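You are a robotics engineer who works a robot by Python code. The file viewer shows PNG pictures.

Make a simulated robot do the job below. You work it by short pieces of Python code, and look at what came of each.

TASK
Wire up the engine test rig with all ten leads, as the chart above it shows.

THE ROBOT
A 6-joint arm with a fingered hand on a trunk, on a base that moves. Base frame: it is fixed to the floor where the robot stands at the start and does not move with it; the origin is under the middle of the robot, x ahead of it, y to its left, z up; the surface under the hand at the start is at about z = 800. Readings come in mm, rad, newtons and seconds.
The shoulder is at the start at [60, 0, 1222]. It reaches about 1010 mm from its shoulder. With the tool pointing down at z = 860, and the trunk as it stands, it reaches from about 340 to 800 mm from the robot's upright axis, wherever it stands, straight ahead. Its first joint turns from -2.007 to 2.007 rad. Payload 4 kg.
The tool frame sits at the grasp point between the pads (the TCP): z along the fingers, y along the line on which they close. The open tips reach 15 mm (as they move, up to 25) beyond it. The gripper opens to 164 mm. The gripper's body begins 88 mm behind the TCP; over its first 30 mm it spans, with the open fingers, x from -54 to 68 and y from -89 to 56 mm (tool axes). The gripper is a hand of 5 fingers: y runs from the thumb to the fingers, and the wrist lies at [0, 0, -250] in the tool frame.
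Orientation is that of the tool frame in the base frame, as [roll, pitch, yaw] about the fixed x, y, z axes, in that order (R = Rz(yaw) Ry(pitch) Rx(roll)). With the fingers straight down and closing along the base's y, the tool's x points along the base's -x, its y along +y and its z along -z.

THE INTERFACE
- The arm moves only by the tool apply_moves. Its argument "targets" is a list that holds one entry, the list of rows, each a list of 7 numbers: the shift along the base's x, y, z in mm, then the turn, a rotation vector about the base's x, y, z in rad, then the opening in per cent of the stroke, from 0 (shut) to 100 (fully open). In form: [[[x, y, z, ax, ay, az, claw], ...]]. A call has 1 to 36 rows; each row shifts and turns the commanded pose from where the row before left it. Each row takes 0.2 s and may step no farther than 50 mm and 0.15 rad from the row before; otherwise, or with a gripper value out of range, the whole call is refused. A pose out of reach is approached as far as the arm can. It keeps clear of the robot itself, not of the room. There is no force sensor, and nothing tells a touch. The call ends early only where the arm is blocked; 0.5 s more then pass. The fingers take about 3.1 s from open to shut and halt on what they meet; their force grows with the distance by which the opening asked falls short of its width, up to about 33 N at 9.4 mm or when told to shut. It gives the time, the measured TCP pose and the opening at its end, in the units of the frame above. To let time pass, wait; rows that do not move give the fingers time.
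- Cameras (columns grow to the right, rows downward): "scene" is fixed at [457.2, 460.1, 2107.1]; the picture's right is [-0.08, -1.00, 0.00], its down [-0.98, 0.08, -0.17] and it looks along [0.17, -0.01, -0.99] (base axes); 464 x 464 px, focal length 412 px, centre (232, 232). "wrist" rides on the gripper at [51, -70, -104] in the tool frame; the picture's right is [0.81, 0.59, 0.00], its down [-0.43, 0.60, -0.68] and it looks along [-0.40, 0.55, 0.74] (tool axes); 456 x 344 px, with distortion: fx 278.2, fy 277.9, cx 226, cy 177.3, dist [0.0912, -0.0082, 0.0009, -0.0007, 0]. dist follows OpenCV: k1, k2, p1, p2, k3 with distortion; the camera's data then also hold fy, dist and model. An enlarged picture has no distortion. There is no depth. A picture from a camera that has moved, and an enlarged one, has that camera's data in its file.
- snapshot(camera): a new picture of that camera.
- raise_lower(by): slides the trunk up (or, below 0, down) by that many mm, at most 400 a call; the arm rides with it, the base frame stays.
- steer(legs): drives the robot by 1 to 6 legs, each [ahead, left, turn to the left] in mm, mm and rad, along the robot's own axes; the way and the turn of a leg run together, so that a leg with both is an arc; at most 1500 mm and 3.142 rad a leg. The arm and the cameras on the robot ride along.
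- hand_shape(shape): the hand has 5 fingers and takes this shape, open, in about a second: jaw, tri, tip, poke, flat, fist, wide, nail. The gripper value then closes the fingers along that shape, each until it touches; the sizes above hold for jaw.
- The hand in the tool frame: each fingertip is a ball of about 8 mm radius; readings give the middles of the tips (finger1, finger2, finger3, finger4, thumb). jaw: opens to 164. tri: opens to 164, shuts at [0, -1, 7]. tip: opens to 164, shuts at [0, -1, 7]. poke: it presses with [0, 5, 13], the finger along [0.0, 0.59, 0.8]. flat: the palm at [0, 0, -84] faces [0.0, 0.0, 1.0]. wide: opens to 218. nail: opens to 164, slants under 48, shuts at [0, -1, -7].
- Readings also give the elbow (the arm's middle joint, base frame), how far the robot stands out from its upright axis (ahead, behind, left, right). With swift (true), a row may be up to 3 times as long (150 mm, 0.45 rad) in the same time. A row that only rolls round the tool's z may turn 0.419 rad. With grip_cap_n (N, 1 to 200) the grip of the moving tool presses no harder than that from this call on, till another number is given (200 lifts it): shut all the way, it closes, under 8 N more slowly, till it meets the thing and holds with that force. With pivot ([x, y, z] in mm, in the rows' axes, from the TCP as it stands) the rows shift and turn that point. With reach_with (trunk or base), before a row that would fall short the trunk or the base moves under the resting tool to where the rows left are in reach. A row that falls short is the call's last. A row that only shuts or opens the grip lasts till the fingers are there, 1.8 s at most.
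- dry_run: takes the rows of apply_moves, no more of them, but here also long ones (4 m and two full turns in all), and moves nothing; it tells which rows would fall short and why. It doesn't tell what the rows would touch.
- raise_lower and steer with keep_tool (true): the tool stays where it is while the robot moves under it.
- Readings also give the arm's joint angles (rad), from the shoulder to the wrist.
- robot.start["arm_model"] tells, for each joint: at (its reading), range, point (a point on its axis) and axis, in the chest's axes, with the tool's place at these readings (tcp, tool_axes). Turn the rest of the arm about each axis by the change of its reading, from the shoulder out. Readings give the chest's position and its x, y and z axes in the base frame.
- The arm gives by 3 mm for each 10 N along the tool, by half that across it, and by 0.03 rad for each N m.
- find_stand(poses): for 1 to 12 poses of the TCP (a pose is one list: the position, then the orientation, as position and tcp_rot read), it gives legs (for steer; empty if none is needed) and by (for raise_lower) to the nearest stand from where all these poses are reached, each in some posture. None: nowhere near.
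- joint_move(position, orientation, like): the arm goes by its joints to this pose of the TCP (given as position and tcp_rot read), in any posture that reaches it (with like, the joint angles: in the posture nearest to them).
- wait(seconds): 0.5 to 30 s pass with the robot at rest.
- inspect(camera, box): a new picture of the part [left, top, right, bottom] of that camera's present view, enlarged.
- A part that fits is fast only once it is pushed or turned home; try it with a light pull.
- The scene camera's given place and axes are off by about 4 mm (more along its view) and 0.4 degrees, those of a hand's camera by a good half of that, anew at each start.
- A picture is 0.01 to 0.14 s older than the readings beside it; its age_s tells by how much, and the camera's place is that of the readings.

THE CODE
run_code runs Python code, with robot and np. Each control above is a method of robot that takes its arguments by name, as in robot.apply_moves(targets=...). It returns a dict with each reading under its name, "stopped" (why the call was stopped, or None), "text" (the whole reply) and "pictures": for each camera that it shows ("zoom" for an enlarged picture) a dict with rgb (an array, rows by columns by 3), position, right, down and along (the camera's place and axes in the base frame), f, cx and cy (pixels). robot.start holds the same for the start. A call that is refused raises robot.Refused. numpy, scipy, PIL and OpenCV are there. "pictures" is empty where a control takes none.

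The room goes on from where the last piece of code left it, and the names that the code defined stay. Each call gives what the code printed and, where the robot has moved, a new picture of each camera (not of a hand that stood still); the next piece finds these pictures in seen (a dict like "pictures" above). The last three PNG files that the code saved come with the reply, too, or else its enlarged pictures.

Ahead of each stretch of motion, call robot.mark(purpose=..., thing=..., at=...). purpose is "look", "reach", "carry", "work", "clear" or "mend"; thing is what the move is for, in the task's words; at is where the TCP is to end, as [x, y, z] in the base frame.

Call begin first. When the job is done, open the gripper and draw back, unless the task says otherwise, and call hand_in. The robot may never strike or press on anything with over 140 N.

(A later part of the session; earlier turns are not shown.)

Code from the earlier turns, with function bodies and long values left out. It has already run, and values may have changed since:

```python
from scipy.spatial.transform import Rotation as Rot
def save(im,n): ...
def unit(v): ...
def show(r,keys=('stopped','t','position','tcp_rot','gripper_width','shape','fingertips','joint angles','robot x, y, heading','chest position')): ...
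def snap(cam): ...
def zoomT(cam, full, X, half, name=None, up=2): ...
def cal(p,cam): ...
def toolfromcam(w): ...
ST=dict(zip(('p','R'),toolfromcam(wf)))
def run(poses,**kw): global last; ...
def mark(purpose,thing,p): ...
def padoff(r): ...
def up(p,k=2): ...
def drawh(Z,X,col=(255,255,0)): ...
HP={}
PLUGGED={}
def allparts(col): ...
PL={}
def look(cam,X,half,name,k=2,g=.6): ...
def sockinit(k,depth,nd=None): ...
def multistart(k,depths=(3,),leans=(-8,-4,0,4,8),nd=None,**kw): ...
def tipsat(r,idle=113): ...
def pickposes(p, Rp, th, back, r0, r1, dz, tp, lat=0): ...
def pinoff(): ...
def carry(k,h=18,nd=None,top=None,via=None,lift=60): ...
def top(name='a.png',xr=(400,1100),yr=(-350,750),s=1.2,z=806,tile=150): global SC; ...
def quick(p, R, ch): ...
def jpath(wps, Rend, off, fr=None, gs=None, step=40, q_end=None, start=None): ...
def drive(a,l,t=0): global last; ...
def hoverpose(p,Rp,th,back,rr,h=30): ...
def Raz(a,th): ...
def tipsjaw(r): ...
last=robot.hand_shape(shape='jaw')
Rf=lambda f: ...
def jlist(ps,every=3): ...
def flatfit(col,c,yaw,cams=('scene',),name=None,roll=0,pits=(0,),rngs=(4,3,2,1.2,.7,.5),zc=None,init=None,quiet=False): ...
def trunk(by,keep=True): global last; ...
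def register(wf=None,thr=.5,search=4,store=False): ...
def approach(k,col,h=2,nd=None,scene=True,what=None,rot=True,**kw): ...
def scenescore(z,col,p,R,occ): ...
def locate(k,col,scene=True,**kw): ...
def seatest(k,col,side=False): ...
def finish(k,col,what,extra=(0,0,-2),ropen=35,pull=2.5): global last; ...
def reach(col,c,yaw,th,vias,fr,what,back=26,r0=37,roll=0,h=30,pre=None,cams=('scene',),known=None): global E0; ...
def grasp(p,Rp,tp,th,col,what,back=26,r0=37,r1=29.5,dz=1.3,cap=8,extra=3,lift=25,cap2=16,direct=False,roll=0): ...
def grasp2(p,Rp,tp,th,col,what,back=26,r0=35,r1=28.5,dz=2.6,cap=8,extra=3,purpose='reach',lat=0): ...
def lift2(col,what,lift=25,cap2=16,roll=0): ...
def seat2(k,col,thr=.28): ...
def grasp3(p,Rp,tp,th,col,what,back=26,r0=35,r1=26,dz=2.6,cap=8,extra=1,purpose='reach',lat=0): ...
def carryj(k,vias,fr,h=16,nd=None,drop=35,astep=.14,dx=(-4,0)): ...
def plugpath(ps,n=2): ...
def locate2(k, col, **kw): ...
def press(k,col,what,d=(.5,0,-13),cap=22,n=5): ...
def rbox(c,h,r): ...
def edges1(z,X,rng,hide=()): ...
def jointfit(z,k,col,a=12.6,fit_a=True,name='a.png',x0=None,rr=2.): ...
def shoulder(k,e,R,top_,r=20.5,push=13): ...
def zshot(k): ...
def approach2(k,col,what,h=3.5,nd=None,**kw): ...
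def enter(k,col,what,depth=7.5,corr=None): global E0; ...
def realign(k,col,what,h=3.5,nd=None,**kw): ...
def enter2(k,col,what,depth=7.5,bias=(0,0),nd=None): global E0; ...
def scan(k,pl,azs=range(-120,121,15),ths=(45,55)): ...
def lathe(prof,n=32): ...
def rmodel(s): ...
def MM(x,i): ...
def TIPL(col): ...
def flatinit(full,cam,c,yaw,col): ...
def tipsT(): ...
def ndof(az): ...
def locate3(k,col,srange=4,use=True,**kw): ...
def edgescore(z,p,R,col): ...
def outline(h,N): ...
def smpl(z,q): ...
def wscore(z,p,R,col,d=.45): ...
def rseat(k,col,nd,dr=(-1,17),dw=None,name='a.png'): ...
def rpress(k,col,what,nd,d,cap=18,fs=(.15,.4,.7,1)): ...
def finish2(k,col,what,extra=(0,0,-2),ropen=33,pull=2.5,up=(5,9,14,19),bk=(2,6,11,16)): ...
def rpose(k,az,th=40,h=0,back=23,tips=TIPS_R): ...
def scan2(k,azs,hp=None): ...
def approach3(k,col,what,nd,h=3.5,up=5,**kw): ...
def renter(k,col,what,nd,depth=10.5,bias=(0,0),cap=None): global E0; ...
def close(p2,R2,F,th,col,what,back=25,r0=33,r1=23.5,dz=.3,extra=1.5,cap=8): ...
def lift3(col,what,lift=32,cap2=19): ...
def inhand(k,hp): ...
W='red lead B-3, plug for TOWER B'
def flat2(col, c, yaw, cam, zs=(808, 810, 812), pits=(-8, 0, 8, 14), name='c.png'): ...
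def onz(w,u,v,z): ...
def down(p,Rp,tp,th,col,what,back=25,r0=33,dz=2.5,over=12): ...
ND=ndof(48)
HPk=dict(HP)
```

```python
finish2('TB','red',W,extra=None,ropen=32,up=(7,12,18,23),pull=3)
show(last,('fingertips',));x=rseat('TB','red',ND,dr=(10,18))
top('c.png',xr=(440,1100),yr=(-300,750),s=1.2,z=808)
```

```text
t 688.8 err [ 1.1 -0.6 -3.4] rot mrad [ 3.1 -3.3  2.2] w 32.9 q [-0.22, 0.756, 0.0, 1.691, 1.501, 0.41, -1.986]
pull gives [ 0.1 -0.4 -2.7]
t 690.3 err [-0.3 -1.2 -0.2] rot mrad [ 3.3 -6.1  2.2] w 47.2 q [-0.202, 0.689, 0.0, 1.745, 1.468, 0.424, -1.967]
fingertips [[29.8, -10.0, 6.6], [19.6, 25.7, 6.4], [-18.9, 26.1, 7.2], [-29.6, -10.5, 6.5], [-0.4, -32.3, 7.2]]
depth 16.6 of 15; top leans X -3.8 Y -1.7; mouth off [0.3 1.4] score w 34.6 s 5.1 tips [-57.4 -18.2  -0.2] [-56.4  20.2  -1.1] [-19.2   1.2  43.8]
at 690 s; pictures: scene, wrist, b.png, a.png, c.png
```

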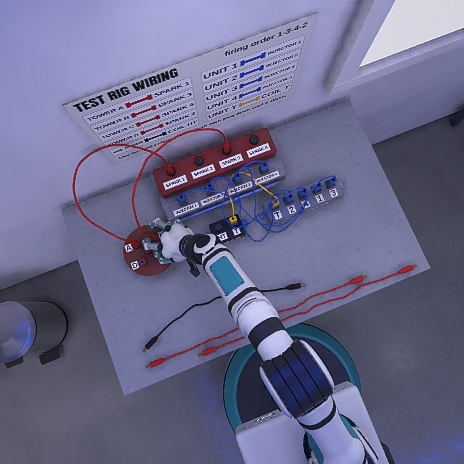

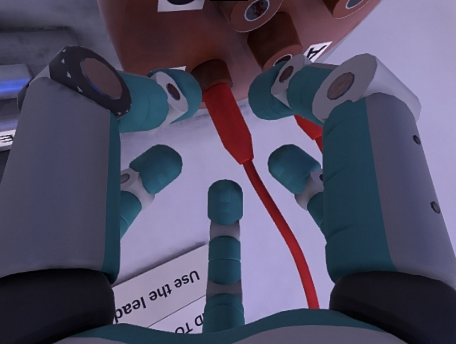

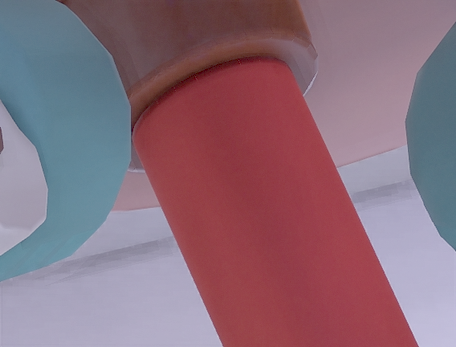

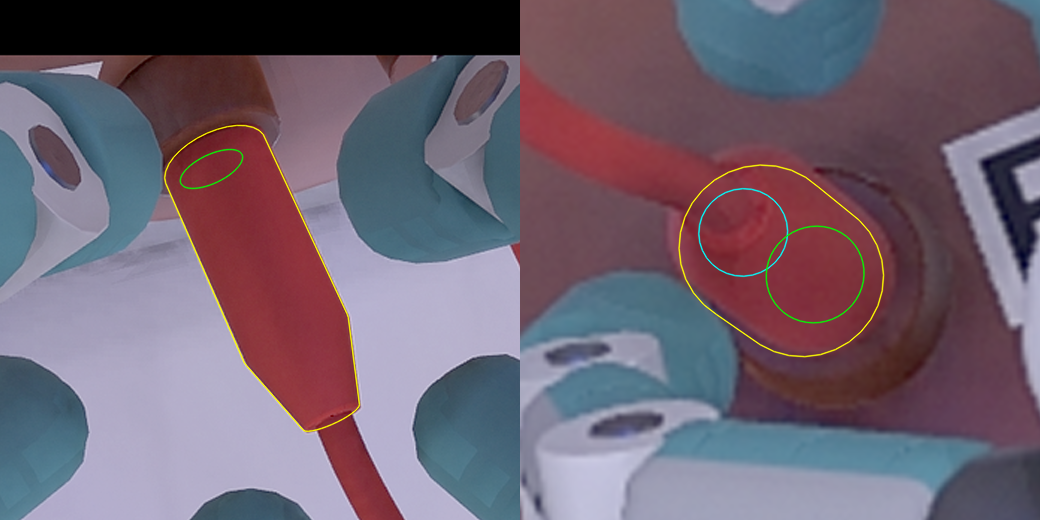

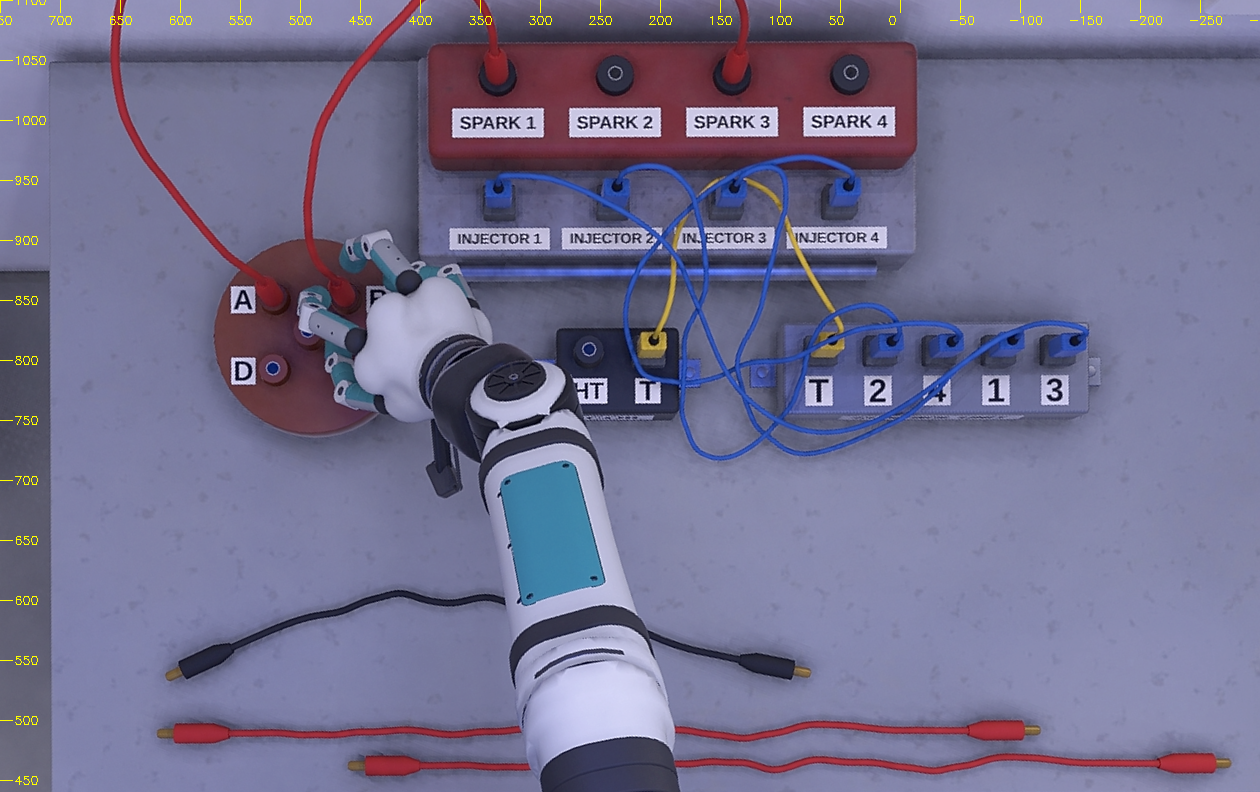

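```python
W='black lead, plug for MID TOWER';THB=np.radians(45)
cur=ST['p']+ST['R']@padoff(32);b=-ST['R'][:,2]
p,Rp,tp=reach('black',(550.5,580),114,THB,[(710,440,1000),(600,530,925)],[.3,.8],W,r0=33,back=26,pre=[cur+b*50])
top('b.png',xr=(440,1150),yr=(-100,750),s=1.1,z=880)
```

```text
flat black [541.4 597.6 808. ] yaw 114.9 pitch -0.4 roll -0.0 q 220 222
{'err': np.float64(0.0), 'margin': np.float64(0.45), 'j6min': np.float64(0.43), 'dq': np.float64(0.21), 'end': [-0.46, 0.76, 0.0, 1.86, 1.12, 0.9, 0.69]} 22 [('table', (30.5, 'f2', 20)), ('plugTB', (33.7, 'f3', 0)), ('cap', (44.8, 'f5', 0)), ('TC', (47.1, 'f1', 0))] down: [('table', (0.5, 'f2', 0)), ('cap', (102.8, 'palm', 0)), ('TD', (138.2, 'palm', 0)), ('TC', (139.8, 'wrist', 0))]
t 695.2 err [ 0.2 -1.9 -0.1] rot mrad [-4.1 -7.4  3.2] w 48.8 q [-0.463, 0.754, 0.0, 1.864, 1.121, 0.897, 0.682]
flat black [540.2 598.4 809.8] yaw 115.6 pitch 1.3 roll -0.0 q 155 163
at 695 s; pictures: scene, wrist, c.png, a.png, b.png
```

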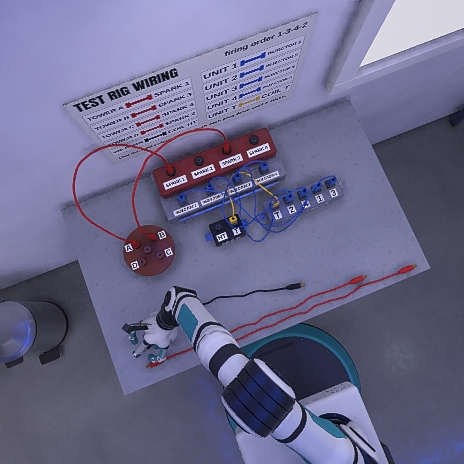

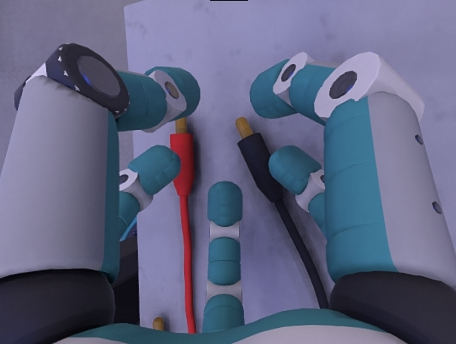

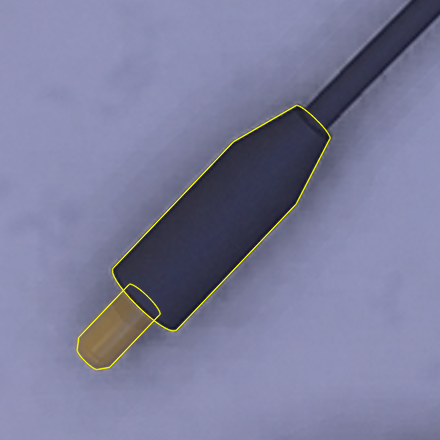

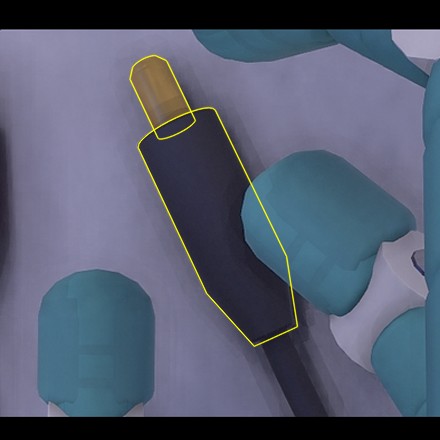

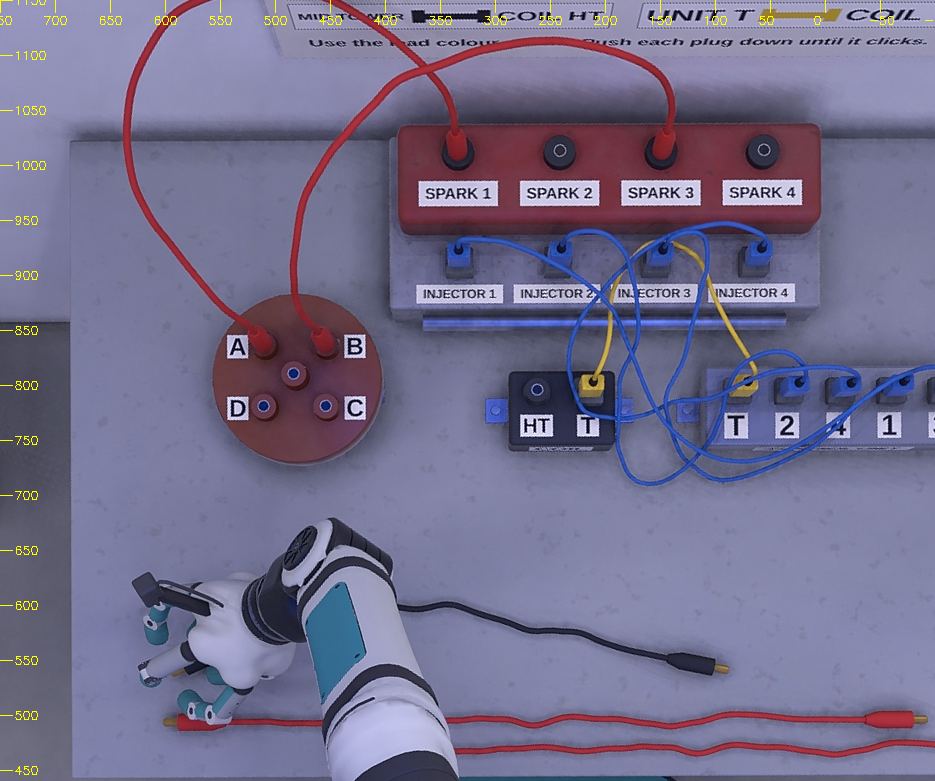

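```python
w=cal(snap('wrist'),'wrist');sd=unit(p-w['position']);pq=p+sd*(808.3-p[2])/sd[2];Rq=Rot.from_euler('z',np.arctan2(Rp[1,0],Rp[0,0])).as_matrix()
p2,R2,F=down(pq,Rq,tp,THB,'black',W,back=26,dz=2.2)
z=cal(zoomT('wrist',cal(snap('wrist'),'wrist'),p2-R2[:,0]*15,48),'wrist');Z=up(z,2);Z['rgb']=np.clip((Z['rgb']/255.)**.5*255,0,255).astype(np.uint8)
for X in allparts('black'): drawh(Z,X@R2.T+p2)
save(Z['rgb'],'a.png')
```

```text
{'err': np.float64(0.0), 'margin': np.float64(0.51), 'j6min': np.float64(0.89), 'dq': np.float64(0.02), 'end': [-0.47, 0.83, 0.0, 1.83, 1.15, 0.89, 0.64]} [('table', (2.8, 'f2', 4)), ('cap', (104.4, 'palm', 4))]
t 696.5 err [ 0.9 -0.3 -0.2] rot mrad [-4.8 -5.6 -1.4] w 48.8 q [-0.469, 0.82, 0.0, 1.836, 1.143, 0.883, 0.642]
flat black [539.9 599.2 807.4] yaw 114.5 pitch -0.3 roll -0.0 q 199 207
tips in plug frame [-25.8 -20.6   5.6] [-26.6  17.7   3.8] tips z [812.9 811.1]
at 697 s; pictures: scene, wrist, b.png, a.png
```

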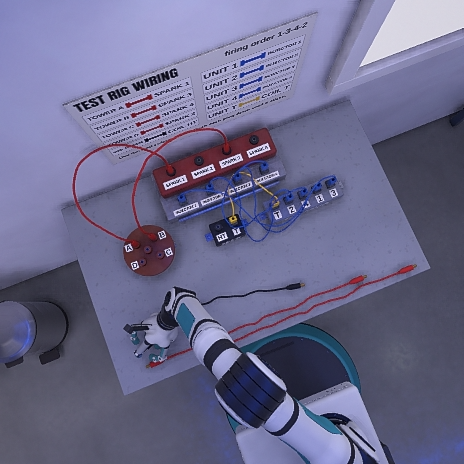

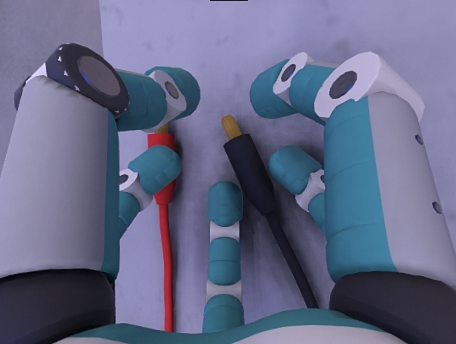

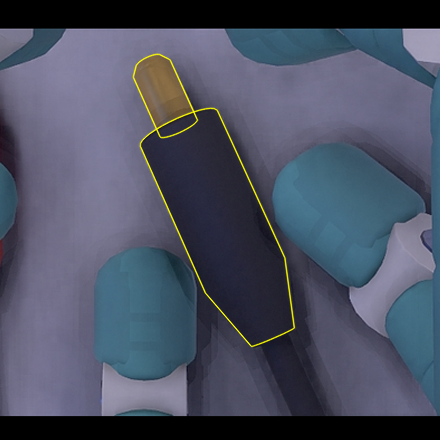

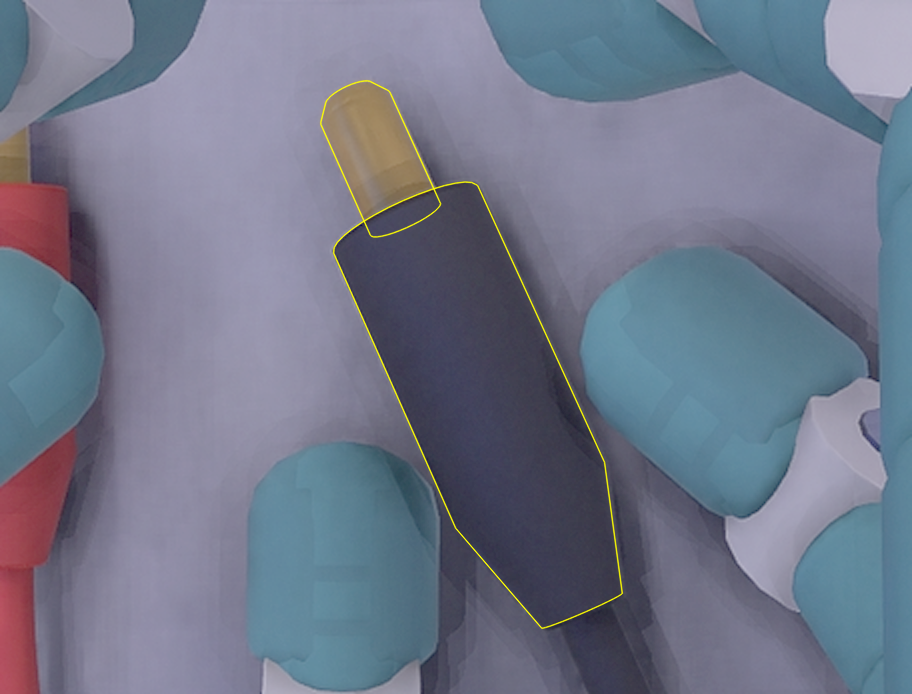

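```python
def nomtips(r=32.6):
    tp,tR=toolfromcam(snap('wrist'));F=np.array(tipsjaw(r));F[:,2]=6.6;return F@tR.T+tp
Fn=nomtips();print(last['fingertips'],R2.T@(Fn[1]-p2),R2.T@(Fn[2]-p2))
ok=close(p2,R2,(F+2*Fn)/3,THB,'black',W,back=26,dz=1.0)
if ok: lift3('black',W,cap2=19)
else: look('wrist',p-Rp[:,0]*16,45,'a.png',1,.6)
scan2('TM',(-15,-5,5))
```

```text
[[31.6, -9.9, 7.5], [19.6, 25.7, 6.4], [-18.7, 27.1, 7.6], [-30.2, -10.2, 6.3], [0.1, -33.9, 7.0]] [-26.2 -20.1   5. ] [-26.8  18.2   5. ]
correction [-1.2 -0.1 -3.9]
t 707.8 err [ 0.2 -1.   0.6] rot mrad [-4.8 -5.6 -1.4] w 34.7 q [-0.461, 0.845, 0.0, 1.831, 1.152, 0.878, 0.618]
fingertips [[13.9, -5.1, 2.3], [13.7, 13.0, 3.1], [-14.5, 14.2, 3.0], [-15.0, -4.9, 1.4], [0.2, -19.7, 3.1]]
squeeze on: True
t 709.1 err [0.8 1.  0.5] rot mrad [-4.  -7.4 -3.4] w 31.9 q [-0.461, 0.764, 0.0, 1.859, 1.114, 0.899, 0.677]
fingertips [[8.9, -4.1, -1.0], [12.9, 8.2, 1.0], [-13.9, 9.4, 0.9], [-11.6, -3.9, 0.0], [-0.1, -11.1, -0.2]]
theta 45.2 yaw 0.9 roll -0.0 q 72/73 tips [-25.  -12.9   2.4] [-26.4  13.9   1.6] [-12.5   0.3  17. ] dw [-0.  0. -0.] []
[539.7 602.5 848.1]
TM -15 [-0.62, 0.78, 1.65, -1.34, 0.6, 2.0] 0.82 [('TD', (8.3, 'f5', 0)), ('plugTA', (10.6, 'f2', 0)), ('TC', (17.8, 'f4', 0))] open [('TD', (15.3, 'f5', 0))]
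TM -5 [-0.58, 0.73, 1.74, -1.55, 0.46, 2.05] 0.83 [('TD', (12.5, 'f5', 0)), ('plugTA', (13.9, 'f2', 0)), ('plugTB', (16.5, 'f3', 0))] open [('TD', (18.7, 'f5', 0))]
TM 5 [-0.53, 0.7, 1.8, -1.85, 0.32, 2.17] 0.76 [('TC', (12.3, 'f5', 0)), ('plugTB', (13.7, 'f3', 0)), ('TD', (16.8, 'f5', 0))] open [('TC', (18.6, 'f5', 0))]
at 709 s; pictures: scene, wrist, a.png
```

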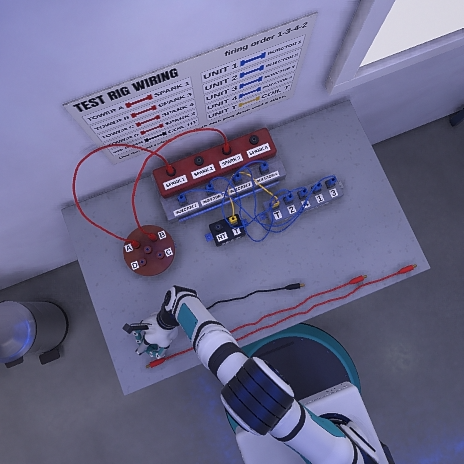

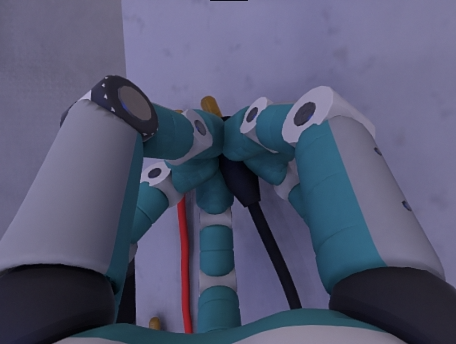

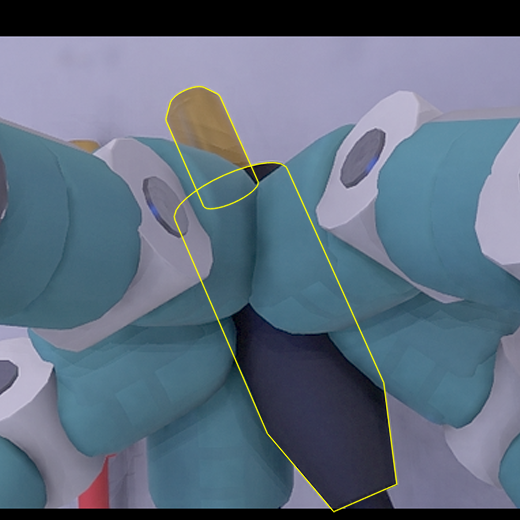

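```python
ND=ndof(-3)
ps,J=carryj('TM',[(585,555,925),(690,500,970)],[.3,.8],h=18,nd=ND,dx=(-22,0),drop=14);plugpath(ps,3)
assert J['margin']>.1 and J['j6min']>.2
mark('carry',W,ps[-1][0]);r=run(ps,grip_cap_n=20);show(r,('fingertips',))
PL['dw']=np.zeros(3);locate3('TM','black',ths=(-4,3,10))
top('c.png',xr=(440,1100),yr=(-100,750),s=1.25,z=850)
```

```text
{'err': np.float64(0.0), 'margin': np.float64(0.53), 'j6min': np.float64(0.43), 'dq': np.float64(0.24), 'end': [-0.57, 0.66, 0.0, 1.76, -1.48, 0.43, 1.93]} 17 [('plugTA', (25.3, 'f2', 15)), ('plugTB', (26.3, 'f3', 15)), ('TM', (37.7, 'f5', 15)), ('TD', (41.6, 'f5', 15))] seated: [('TM', (7.5, 'f5', 0)), ('TD', (14.8, 'f5', 0)), ('plugTA', (15.2, 'f2', 0)), ('plugTB', (16.3, 'f3', 0))]
[534. 613. 853.] [-0.5  0.9 -0.1]
[551. 592. 884.] [-0.6  0.7 -0.4]
[584. 565. 905.] [-0.6  0.5 -0.7]
[638. 531. 917.] [-0.4  0.3 -0.9]
[707. 499. 927.] [-0.1  0.1 -1. ]
[802. 482. 910.] [ 0.  0. -1.]
[809. 482. 905.] [ 0.  0. -1.]
t 713.4 err [ 0.6 -2.4  0.1] rot mrad [ 1. -2.  5.] w 25.8 q [-0.571, 0.654, 0.0, 1.773, -1.501, 0.428, 1.944]
fingertips [[8.6, -3.0, 0.6], [13.0, 7.0, 2.1], [-12.9, 6.5, 1.8], [-10.1, -4.0, 1.0], [0.4, -10.6, 0.5]]
reg ['TM', 'TC'] [1.4 0.2 0.9] own rim [1.  0.4 1.4] 0.72
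scene s 1.5 [3.9, 4.1, 3.8, 3.8, 3.7, 3.2, 3.3, 3.7, 4.7, 6.3, 6.7, 6.7, 4.9, 3.9, 3.6, 2.9, 2.5] sd [0.81, -0.34, -0.47]
theta 52.8 yaw 2.9 roll 0.1 q 80/81 tips [-25.3 -13.5   3.1] [-26.5  12.4   3.6] [-16.6  -0.4  18.1] dw [ 2.6 -0.3  0.1] []
  tip-sock [ 6.7 -1.4 14.8] lean [7.8 1.7] twist -2.9 pin-sock [-2.1 -1.9 54.9]
at 718 s; pictures: scene, wrist, a.png, b.png, c.png
```

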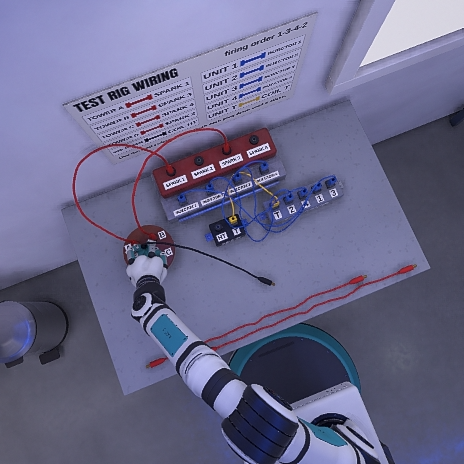

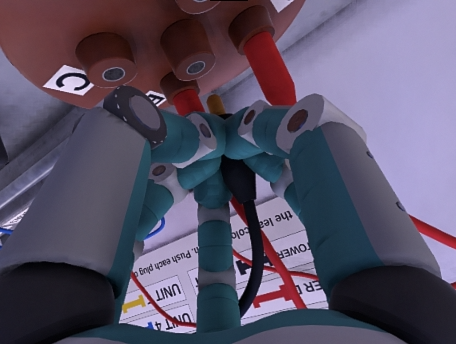

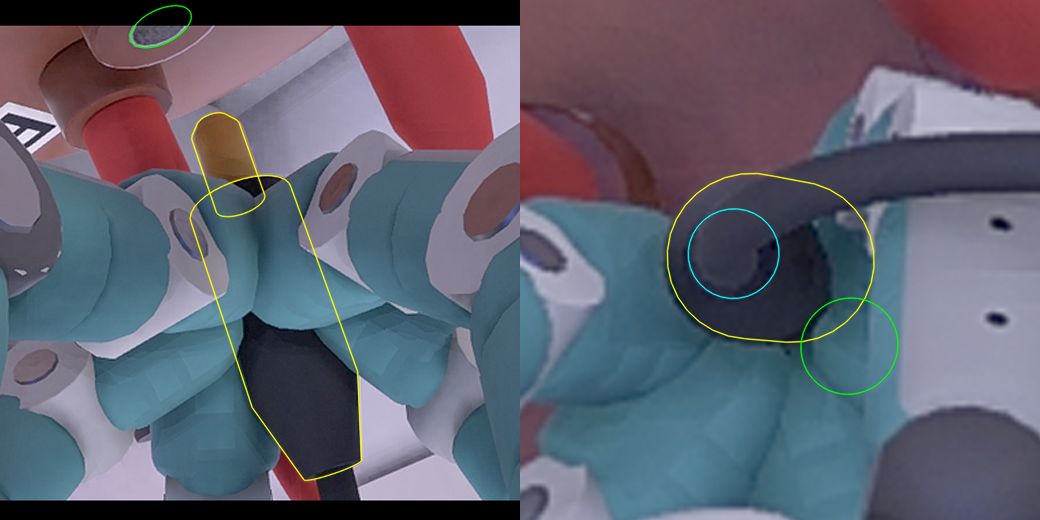

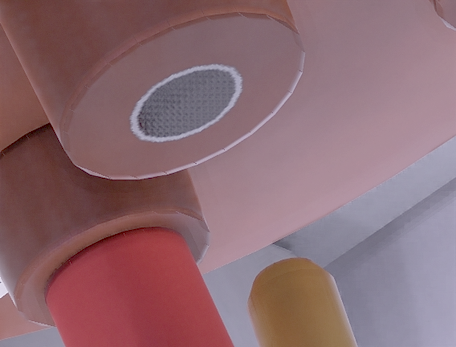

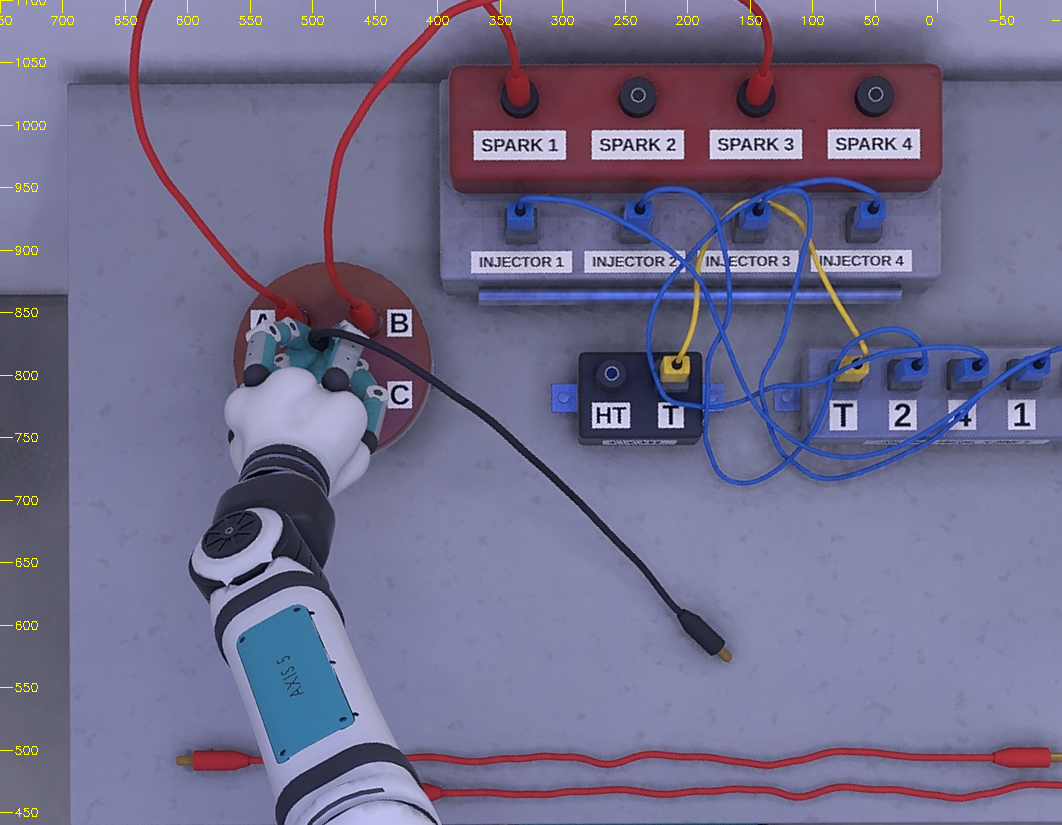

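```python
locate3('TM','black',use=.8)
approach3('TM','black',W,ND,ths=(0,4))
```

```text
reg ['TM', 'TC'] [1.1 0.4 1.2] own rim [1.  0.5 1.3] 0.71
scene s 1.5 [3.5, 3.5, 3.5, 3.5, 3.4, 3.1, 3.0, 3.3, 3.7, 5.0, 6.9, 7.4, 7.0, 4.0, 3.4, 3.4, 3.0] sd [0.81, -0.34, -0.47]
theta 52.9 yaw 3.3 roll 0.1 q 83/84 tips [-25.1 -13.4   3.1] [-26.6  12.4   3.6] [-16.5  -0.3  18.1] dw [1.8 0.2 0.9] []
  tip-sock [ 5.9 -0.5 15.6] lean [7.9 2.1] twist -2.8 pin-sock [-3.  -1.3 55.6]
{'err': np.float64(0.0), 'margin': np.float64(0.82), 'j6min': np.float64(0.43), 'dq': np.float64(0.2), 'end': [-0.56, 0.69, 0.0, 1.66, -1.03, 0.46, 1.46]} [('plugTA', (19.2, 'f2', 4)), ('plugTB', (23.6, 'f3', 4)), ('TM', (28.6, 'f5', 4)), ('TD', (35.1, 'f5', 4))]
t 723.7 err [-0.3 -0.5  1.3] rot mrad [ 3.1 -7.7  1.2] w 21.9 q [-0.564, 0.689, 0.0, 1.67, -1.047, 0.457, 1.477]
fingertips [[8.9, -3.1, 1.9], [13.0, 7.0, 2.1], [-12.8, 7.8, 3.2], [-8.9, -3.3, 1.5], [0.1, -10.1, 2.3]]
reg ['TM', 'TD'] [-0.4 -0.7  0.7] own rim [-0.1 -0.8  0.5] 0.48
scene s 0.5 [1.3, 1.8, 2.4, 2.9, 3.4, 3.8, 3.6, 3.6, 4.1, 5.0, 4.8, 4.2, 2.1, 1.6, 1.9, 1.6, 1.7] sd [0.78, -0.38, -0.51]
theta 53.6 yaw 3.0 roll 0.0 q 81/82 tips [-25.3 -13.4   3. ] [-26.2  12.4   1.7] [-15.7   0.   16.7] dw [-0.  -0.8  0.5] []
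  tip-sock [1.3 0.6 4.7] lean [ 1.  -0.2] twist -3.0 pin-sock [-1.8  1.4 45.4]
at 726 s; pictures: scene, wrist, a.png, b.png
```

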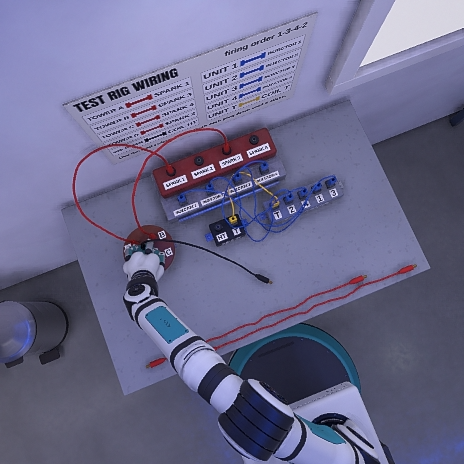

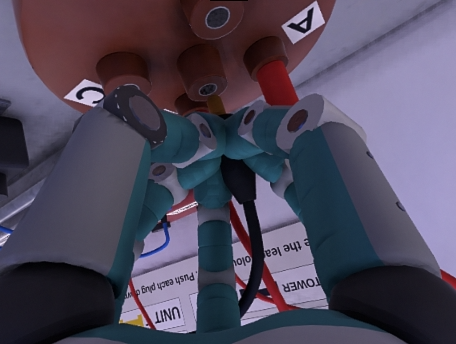

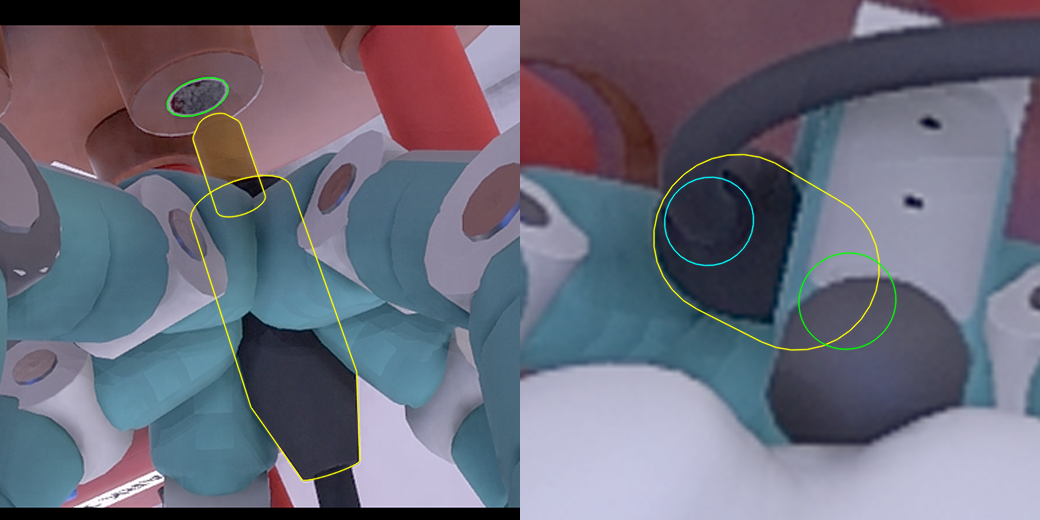

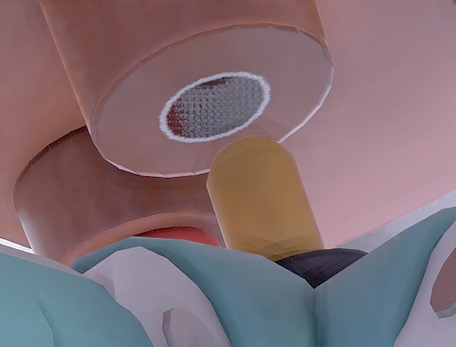

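```python
HPk=dict(HP);x=renter('TM','black',W,ND);inhand('TM',HPk)
```

```text
t 728.0 err [0.4 0.6 2.4] rot mrad [ 3.3 -9.1  1.8] w 21.8 q [-0.559, 0.714, 0.0, 1.663, -1.044, 0.443, 1.478]
fingertips [[8.9, -3.1, 1.9], [13.0, 7.0, 2.1], [-12.8, 7.8, 3.2], [-8.9, -3.3, 1.5], [0.1, -10.1, 2.3]]
gives [0.7 1.1 1.1]
depth 8.9 of 15; top leans X 0.9 Y -0.9; mouth off [ 0.2 -0. ] score w 17.4 s 5.9 tips [-24.8 -13.8   4.5] [-26.2  12.    3.2] [-15.2  -0.2  17.9]
by grip: tip-sock [-0.6 -0.1 -9.1] top leans [-0.1 -0. ]
at 731 s; pictures: scene, wrist, a.png, b.png
```

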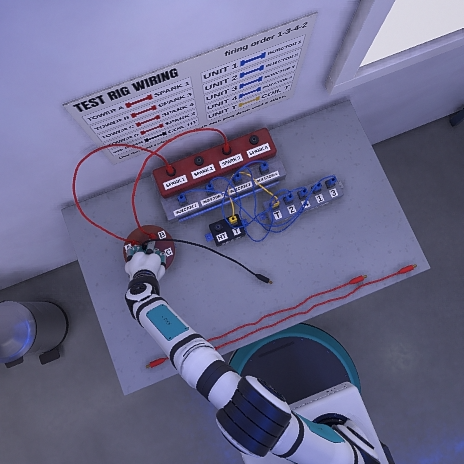

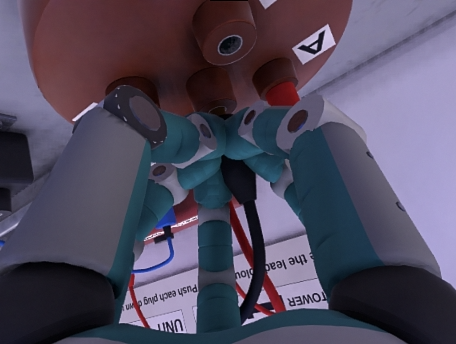

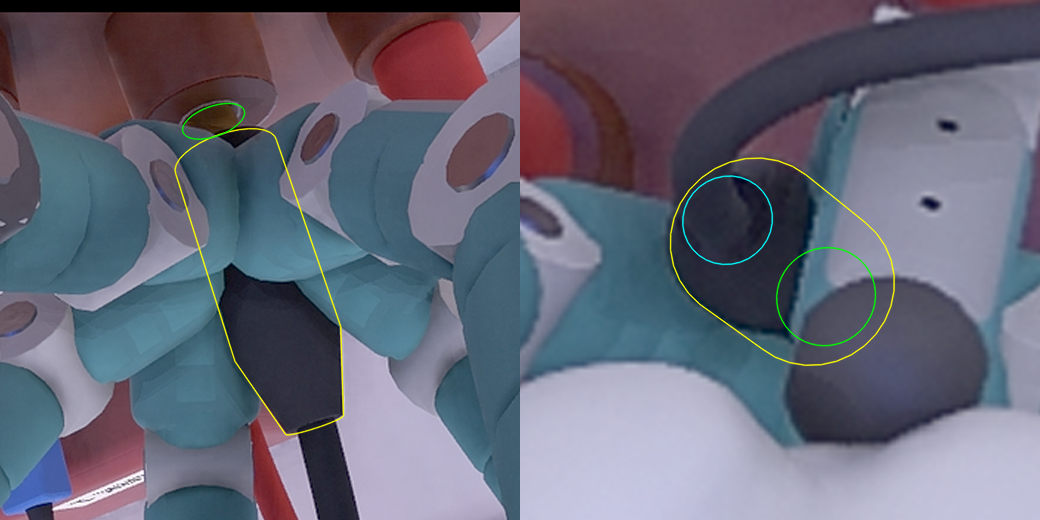

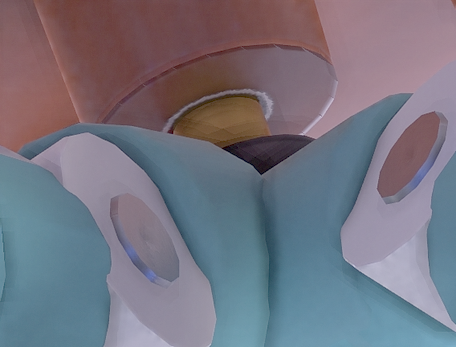

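```python
x=rpress('TM','black',W,ND,(0,0,-15.5),cap=22,fs=(.12,.35,.6,.82,1));inhand('TM',HPk)
```

```text
t 732.1 err [-0.3 -0.5 10.2] rot mrad [  0.1 -12.9   2. ] w 21.1 q [-0.56, 0.733, 0.0, 1.656, -1.073, 0.44, 1.508]
fingertips [[7.1, -1.4, 2.0], [13.2, 7.8, 4.0], [-12.7, 8.9, 4.2], [-11.1, -3.4, 1.7], [0.5, -9.0, 1.2]]
gives [-0.   0.   8.9]
depth 14.7 of 15; top leans X -3.5 Y -0.7; mouth off [1.1 0.4] score w 17.3 s 6.6 tips [-23.4 -13.5   2.9] [-25.6  12.3   1.9] [-17.4  -0.3  18.5]
by grip: tip-sock [ -1.8  -0.1 -15.6] top leans [-0.4  0.1]
at 735 s; pictures: scene, wrist, a.png
```

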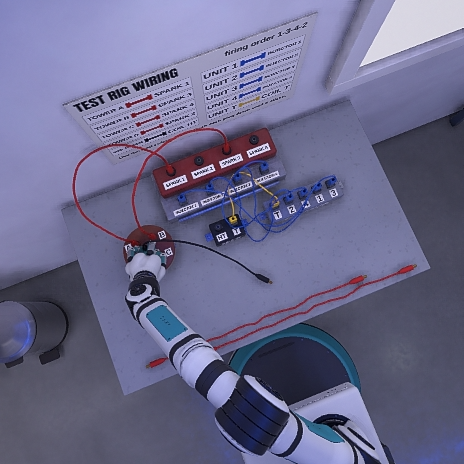

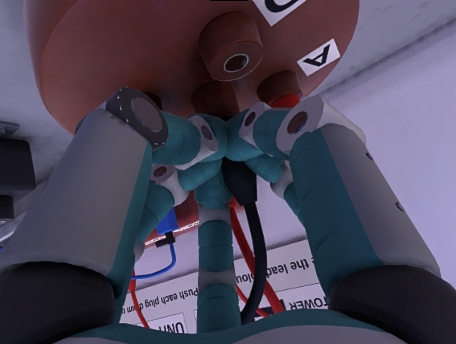

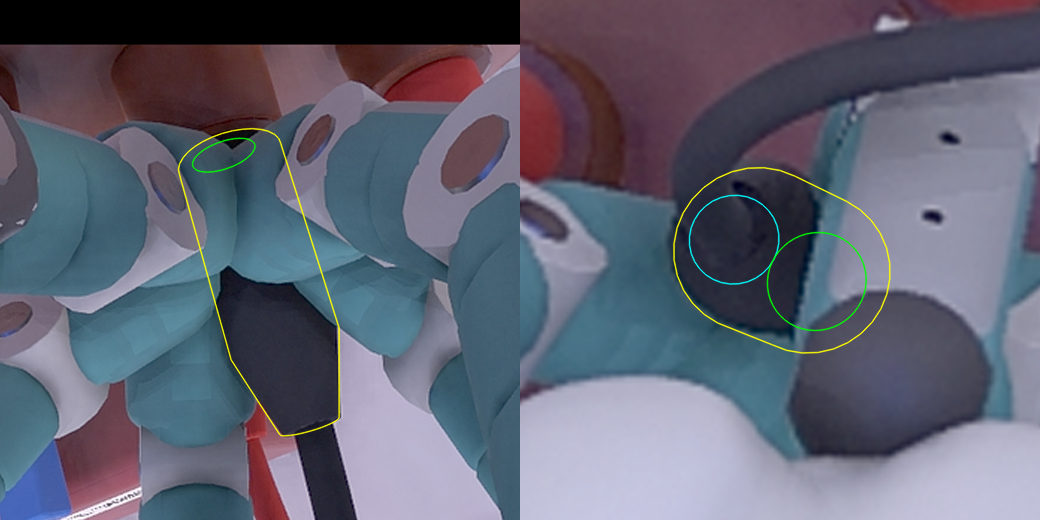

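```python
import inspect as _i
finish2('TM','black',W,extra=None,ropen=32,up=(7,12,18,23))
print(ST['p'], PLUGGED)
rseat('TM','black',ND,dr=(10,18))
top('c.png',(400,1060),(-330,720),1.1,808)
```

```text
t 735.9 err [-0.1 -0.3 -2.1] rot mrad [-1.3 -1.8  4.4] w 20.8 q [-0.56, 0.723, 0.0, 1.66, -1.038, 0.445, 1.471]
pull gives [ 0.1  0.2 -3.4]
t 737.5 err [-0.  -0.2 -1.9] rot mrad [-1.3 -1.8  4.4] w 46.9 q [-0.578, 0.661, 0.0, 1.71, -1.021, 0.461, 1.466]
[782.8 485.8 931.2] {'I4': 'blue', 'U3': 'blue', 'UT': 'yellow', 'CT': 'yellow', 'U2': 'blue', 'U4': 'blue', 'I3': 'blue', 'I2': 'blue', 'I1': 'blue', 'U1': 'blue', 'S1': 'red', 'TA': 'red', 'S3': 'red', 'TB': 'red', 'TM': 'black'}
depth 16.1 of 15; top leans X -1.0 Y 0.1; mouth off [-0.  -0.2] score w 31.8 s 3.9 tips [-51.4 -20.8   1.2] [-56.5  17.7  -2.8] [-19.9   0.5  48.8]
at 738 s; pictures: scene, wrist, b.png, a.png, c.png
```

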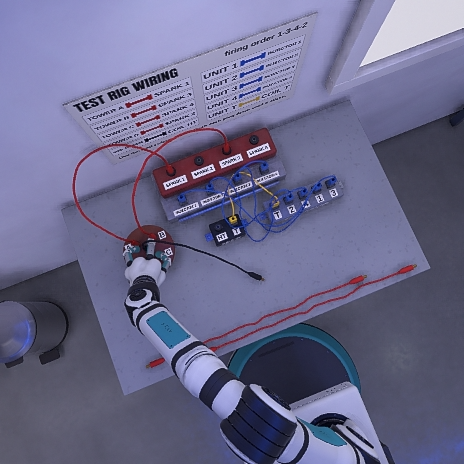

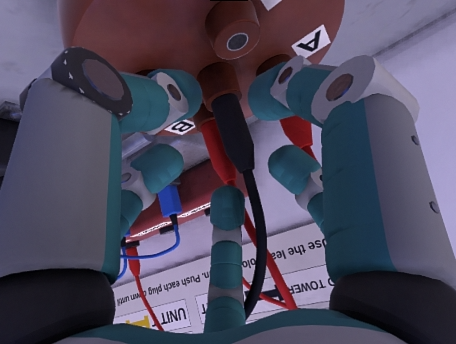

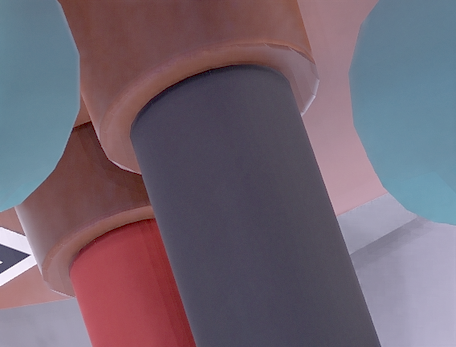

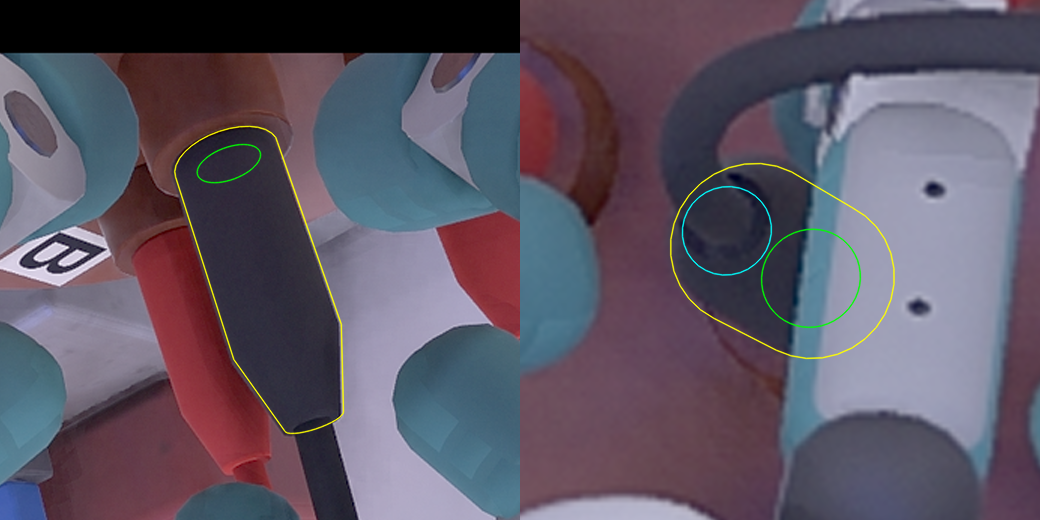

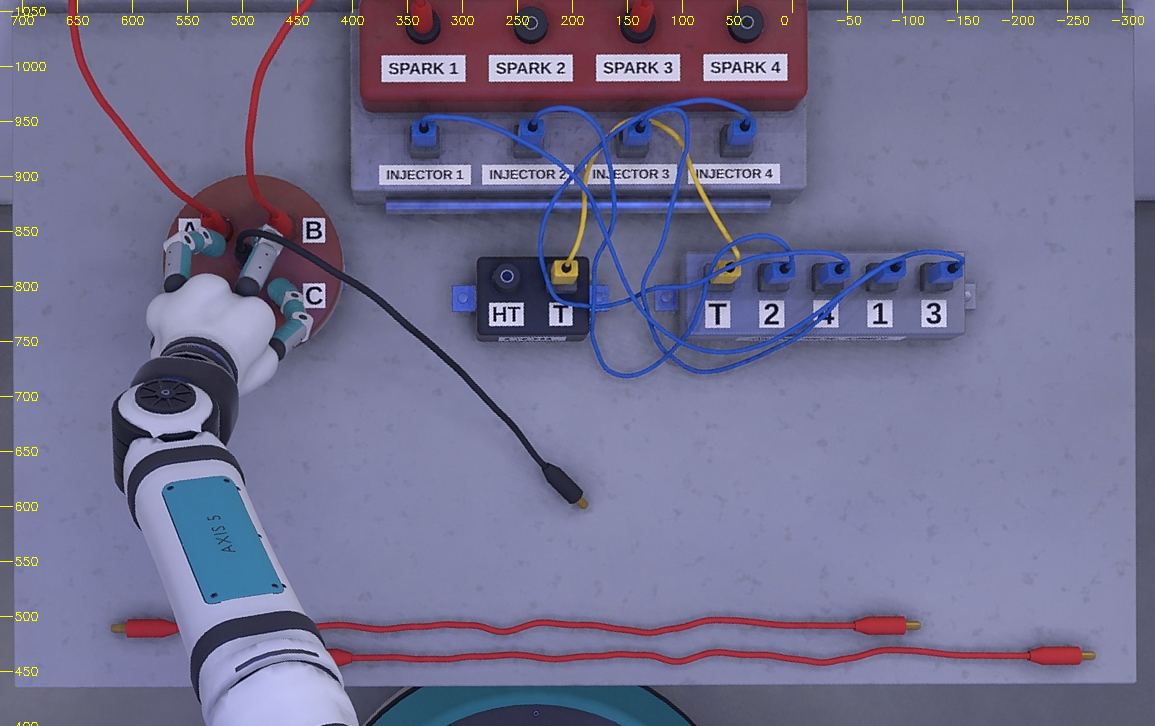

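```python
r=flatfit('black',(617,207),-137,name='a.png')
print(r)
print(ST['p'],ST['R'])
print(tipsT())
```

```text
flat black [625.7 227.7 808. ] yaw -7856.5 pitch 0.0 roll -0.0 q 34 79
(array([625.7, 227.7, 808. ]), array([[ 0.4, -0.9, -0. ],
       [ 0.9,  0.4,  0. ],
       [-0. , -0. ,  1. ]]))
[782.8 485.8 931.2] [[ 0.1  0.8  0.6]
 [ 1.  -0.  -0.1]
 [-0.1  0.6 -0.8]]
[[778.9 515.5 914.9]
 [808.  503.7 936.8]
 [809.8 465.1 942. ]
 [775.8 455.  918.7]
 [759.9 484.8 904.5]]
at 738 s; pictures: a.png
```

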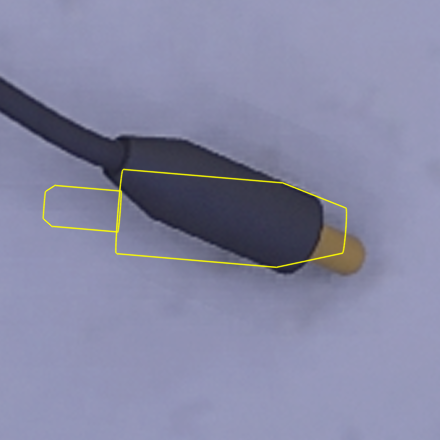

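```python
r=flatfit('black',(617,207),np.radians(-137),name='a.png',pits=(0,0.2,0.4,-0.2,-0.4))
print(r)
import dis
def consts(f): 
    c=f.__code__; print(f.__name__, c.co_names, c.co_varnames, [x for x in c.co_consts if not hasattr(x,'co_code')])
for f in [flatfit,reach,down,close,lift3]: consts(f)
```

```text
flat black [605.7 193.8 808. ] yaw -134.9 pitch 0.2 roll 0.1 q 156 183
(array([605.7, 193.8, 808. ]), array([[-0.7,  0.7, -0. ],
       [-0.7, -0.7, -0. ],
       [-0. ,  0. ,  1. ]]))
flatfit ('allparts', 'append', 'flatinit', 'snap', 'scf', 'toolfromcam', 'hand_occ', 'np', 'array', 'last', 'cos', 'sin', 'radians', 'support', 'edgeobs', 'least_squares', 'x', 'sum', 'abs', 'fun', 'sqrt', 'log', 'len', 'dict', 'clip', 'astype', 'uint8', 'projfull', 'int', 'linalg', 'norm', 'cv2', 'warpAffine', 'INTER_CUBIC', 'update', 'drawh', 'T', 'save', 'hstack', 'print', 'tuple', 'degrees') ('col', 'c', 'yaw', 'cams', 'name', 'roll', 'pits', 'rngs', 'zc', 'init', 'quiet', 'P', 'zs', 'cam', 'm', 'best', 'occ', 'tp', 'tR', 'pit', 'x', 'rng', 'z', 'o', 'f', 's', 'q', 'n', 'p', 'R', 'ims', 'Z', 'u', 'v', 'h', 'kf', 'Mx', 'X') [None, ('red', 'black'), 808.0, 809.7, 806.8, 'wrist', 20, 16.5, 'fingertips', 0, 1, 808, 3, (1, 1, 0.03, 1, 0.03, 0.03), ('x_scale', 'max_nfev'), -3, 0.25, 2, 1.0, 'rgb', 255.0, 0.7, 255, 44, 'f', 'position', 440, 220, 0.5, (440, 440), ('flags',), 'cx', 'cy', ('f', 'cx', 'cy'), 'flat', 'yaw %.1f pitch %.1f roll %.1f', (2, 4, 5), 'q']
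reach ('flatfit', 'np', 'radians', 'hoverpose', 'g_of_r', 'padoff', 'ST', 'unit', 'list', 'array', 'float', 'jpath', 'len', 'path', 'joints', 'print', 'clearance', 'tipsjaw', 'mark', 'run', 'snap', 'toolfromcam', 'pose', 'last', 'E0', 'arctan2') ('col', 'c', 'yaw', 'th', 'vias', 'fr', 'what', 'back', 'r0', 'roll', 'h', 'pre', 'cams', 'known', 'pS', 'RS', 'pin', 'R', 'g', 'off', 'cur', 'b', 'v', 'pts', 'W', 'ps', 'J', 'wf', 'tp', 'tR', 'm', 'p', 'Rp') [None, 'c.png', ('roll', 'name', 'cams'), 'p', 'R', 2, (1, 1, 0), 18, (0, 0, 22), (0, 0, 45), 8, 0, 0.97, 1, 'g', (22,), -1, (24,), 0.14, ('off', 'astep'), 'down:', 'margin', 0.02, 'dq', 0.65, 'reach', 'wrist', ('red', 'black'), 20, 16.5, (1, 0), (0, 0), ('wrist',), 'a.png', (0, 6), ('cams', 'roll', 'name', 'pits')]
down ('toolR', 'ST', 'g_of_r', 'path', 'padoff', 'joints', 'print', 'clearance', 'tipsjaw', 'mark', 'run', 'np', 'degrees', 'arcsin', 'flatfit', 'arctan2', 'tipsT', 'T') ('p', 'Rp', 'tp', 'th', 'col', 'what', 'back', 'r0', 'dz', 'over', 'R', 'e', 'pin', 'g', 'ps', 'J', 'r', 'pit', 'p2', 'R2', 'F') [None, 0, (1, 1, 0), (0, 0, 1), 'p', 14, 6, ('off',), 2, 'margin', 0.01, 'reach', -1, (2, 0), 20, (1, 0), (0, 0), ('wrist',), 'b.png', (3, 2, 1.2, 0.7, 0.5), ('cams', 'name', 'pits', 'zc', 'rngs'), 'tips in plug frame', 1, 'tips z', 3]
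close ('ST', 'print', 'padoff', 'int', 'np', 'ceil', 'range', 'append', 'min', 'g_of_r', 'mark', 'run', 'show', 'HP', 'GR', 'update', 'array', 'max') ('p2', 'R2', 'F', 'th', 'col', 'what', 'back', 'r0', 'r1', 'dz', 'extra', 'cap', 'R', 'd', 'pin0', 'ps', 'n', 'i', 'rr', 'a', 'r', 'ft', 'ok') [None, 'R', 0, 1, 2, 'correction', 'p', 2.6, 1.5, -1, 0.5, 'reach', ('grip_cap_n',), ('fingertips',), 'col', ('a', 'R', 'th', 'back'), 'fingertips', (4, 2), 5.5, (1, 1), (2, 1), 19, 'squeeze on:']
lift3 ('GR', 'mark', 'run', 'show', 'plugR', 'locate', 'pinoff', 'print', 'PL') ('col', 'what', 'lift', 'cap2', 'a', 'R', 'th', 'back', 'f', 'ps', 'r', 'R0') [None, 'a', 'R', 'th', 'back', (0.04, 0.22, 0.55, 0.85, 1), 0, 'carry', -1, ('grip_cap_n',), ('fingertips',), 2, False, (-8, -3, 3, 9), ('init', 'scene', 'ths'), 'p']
at 738 s; pictures: a.png
```

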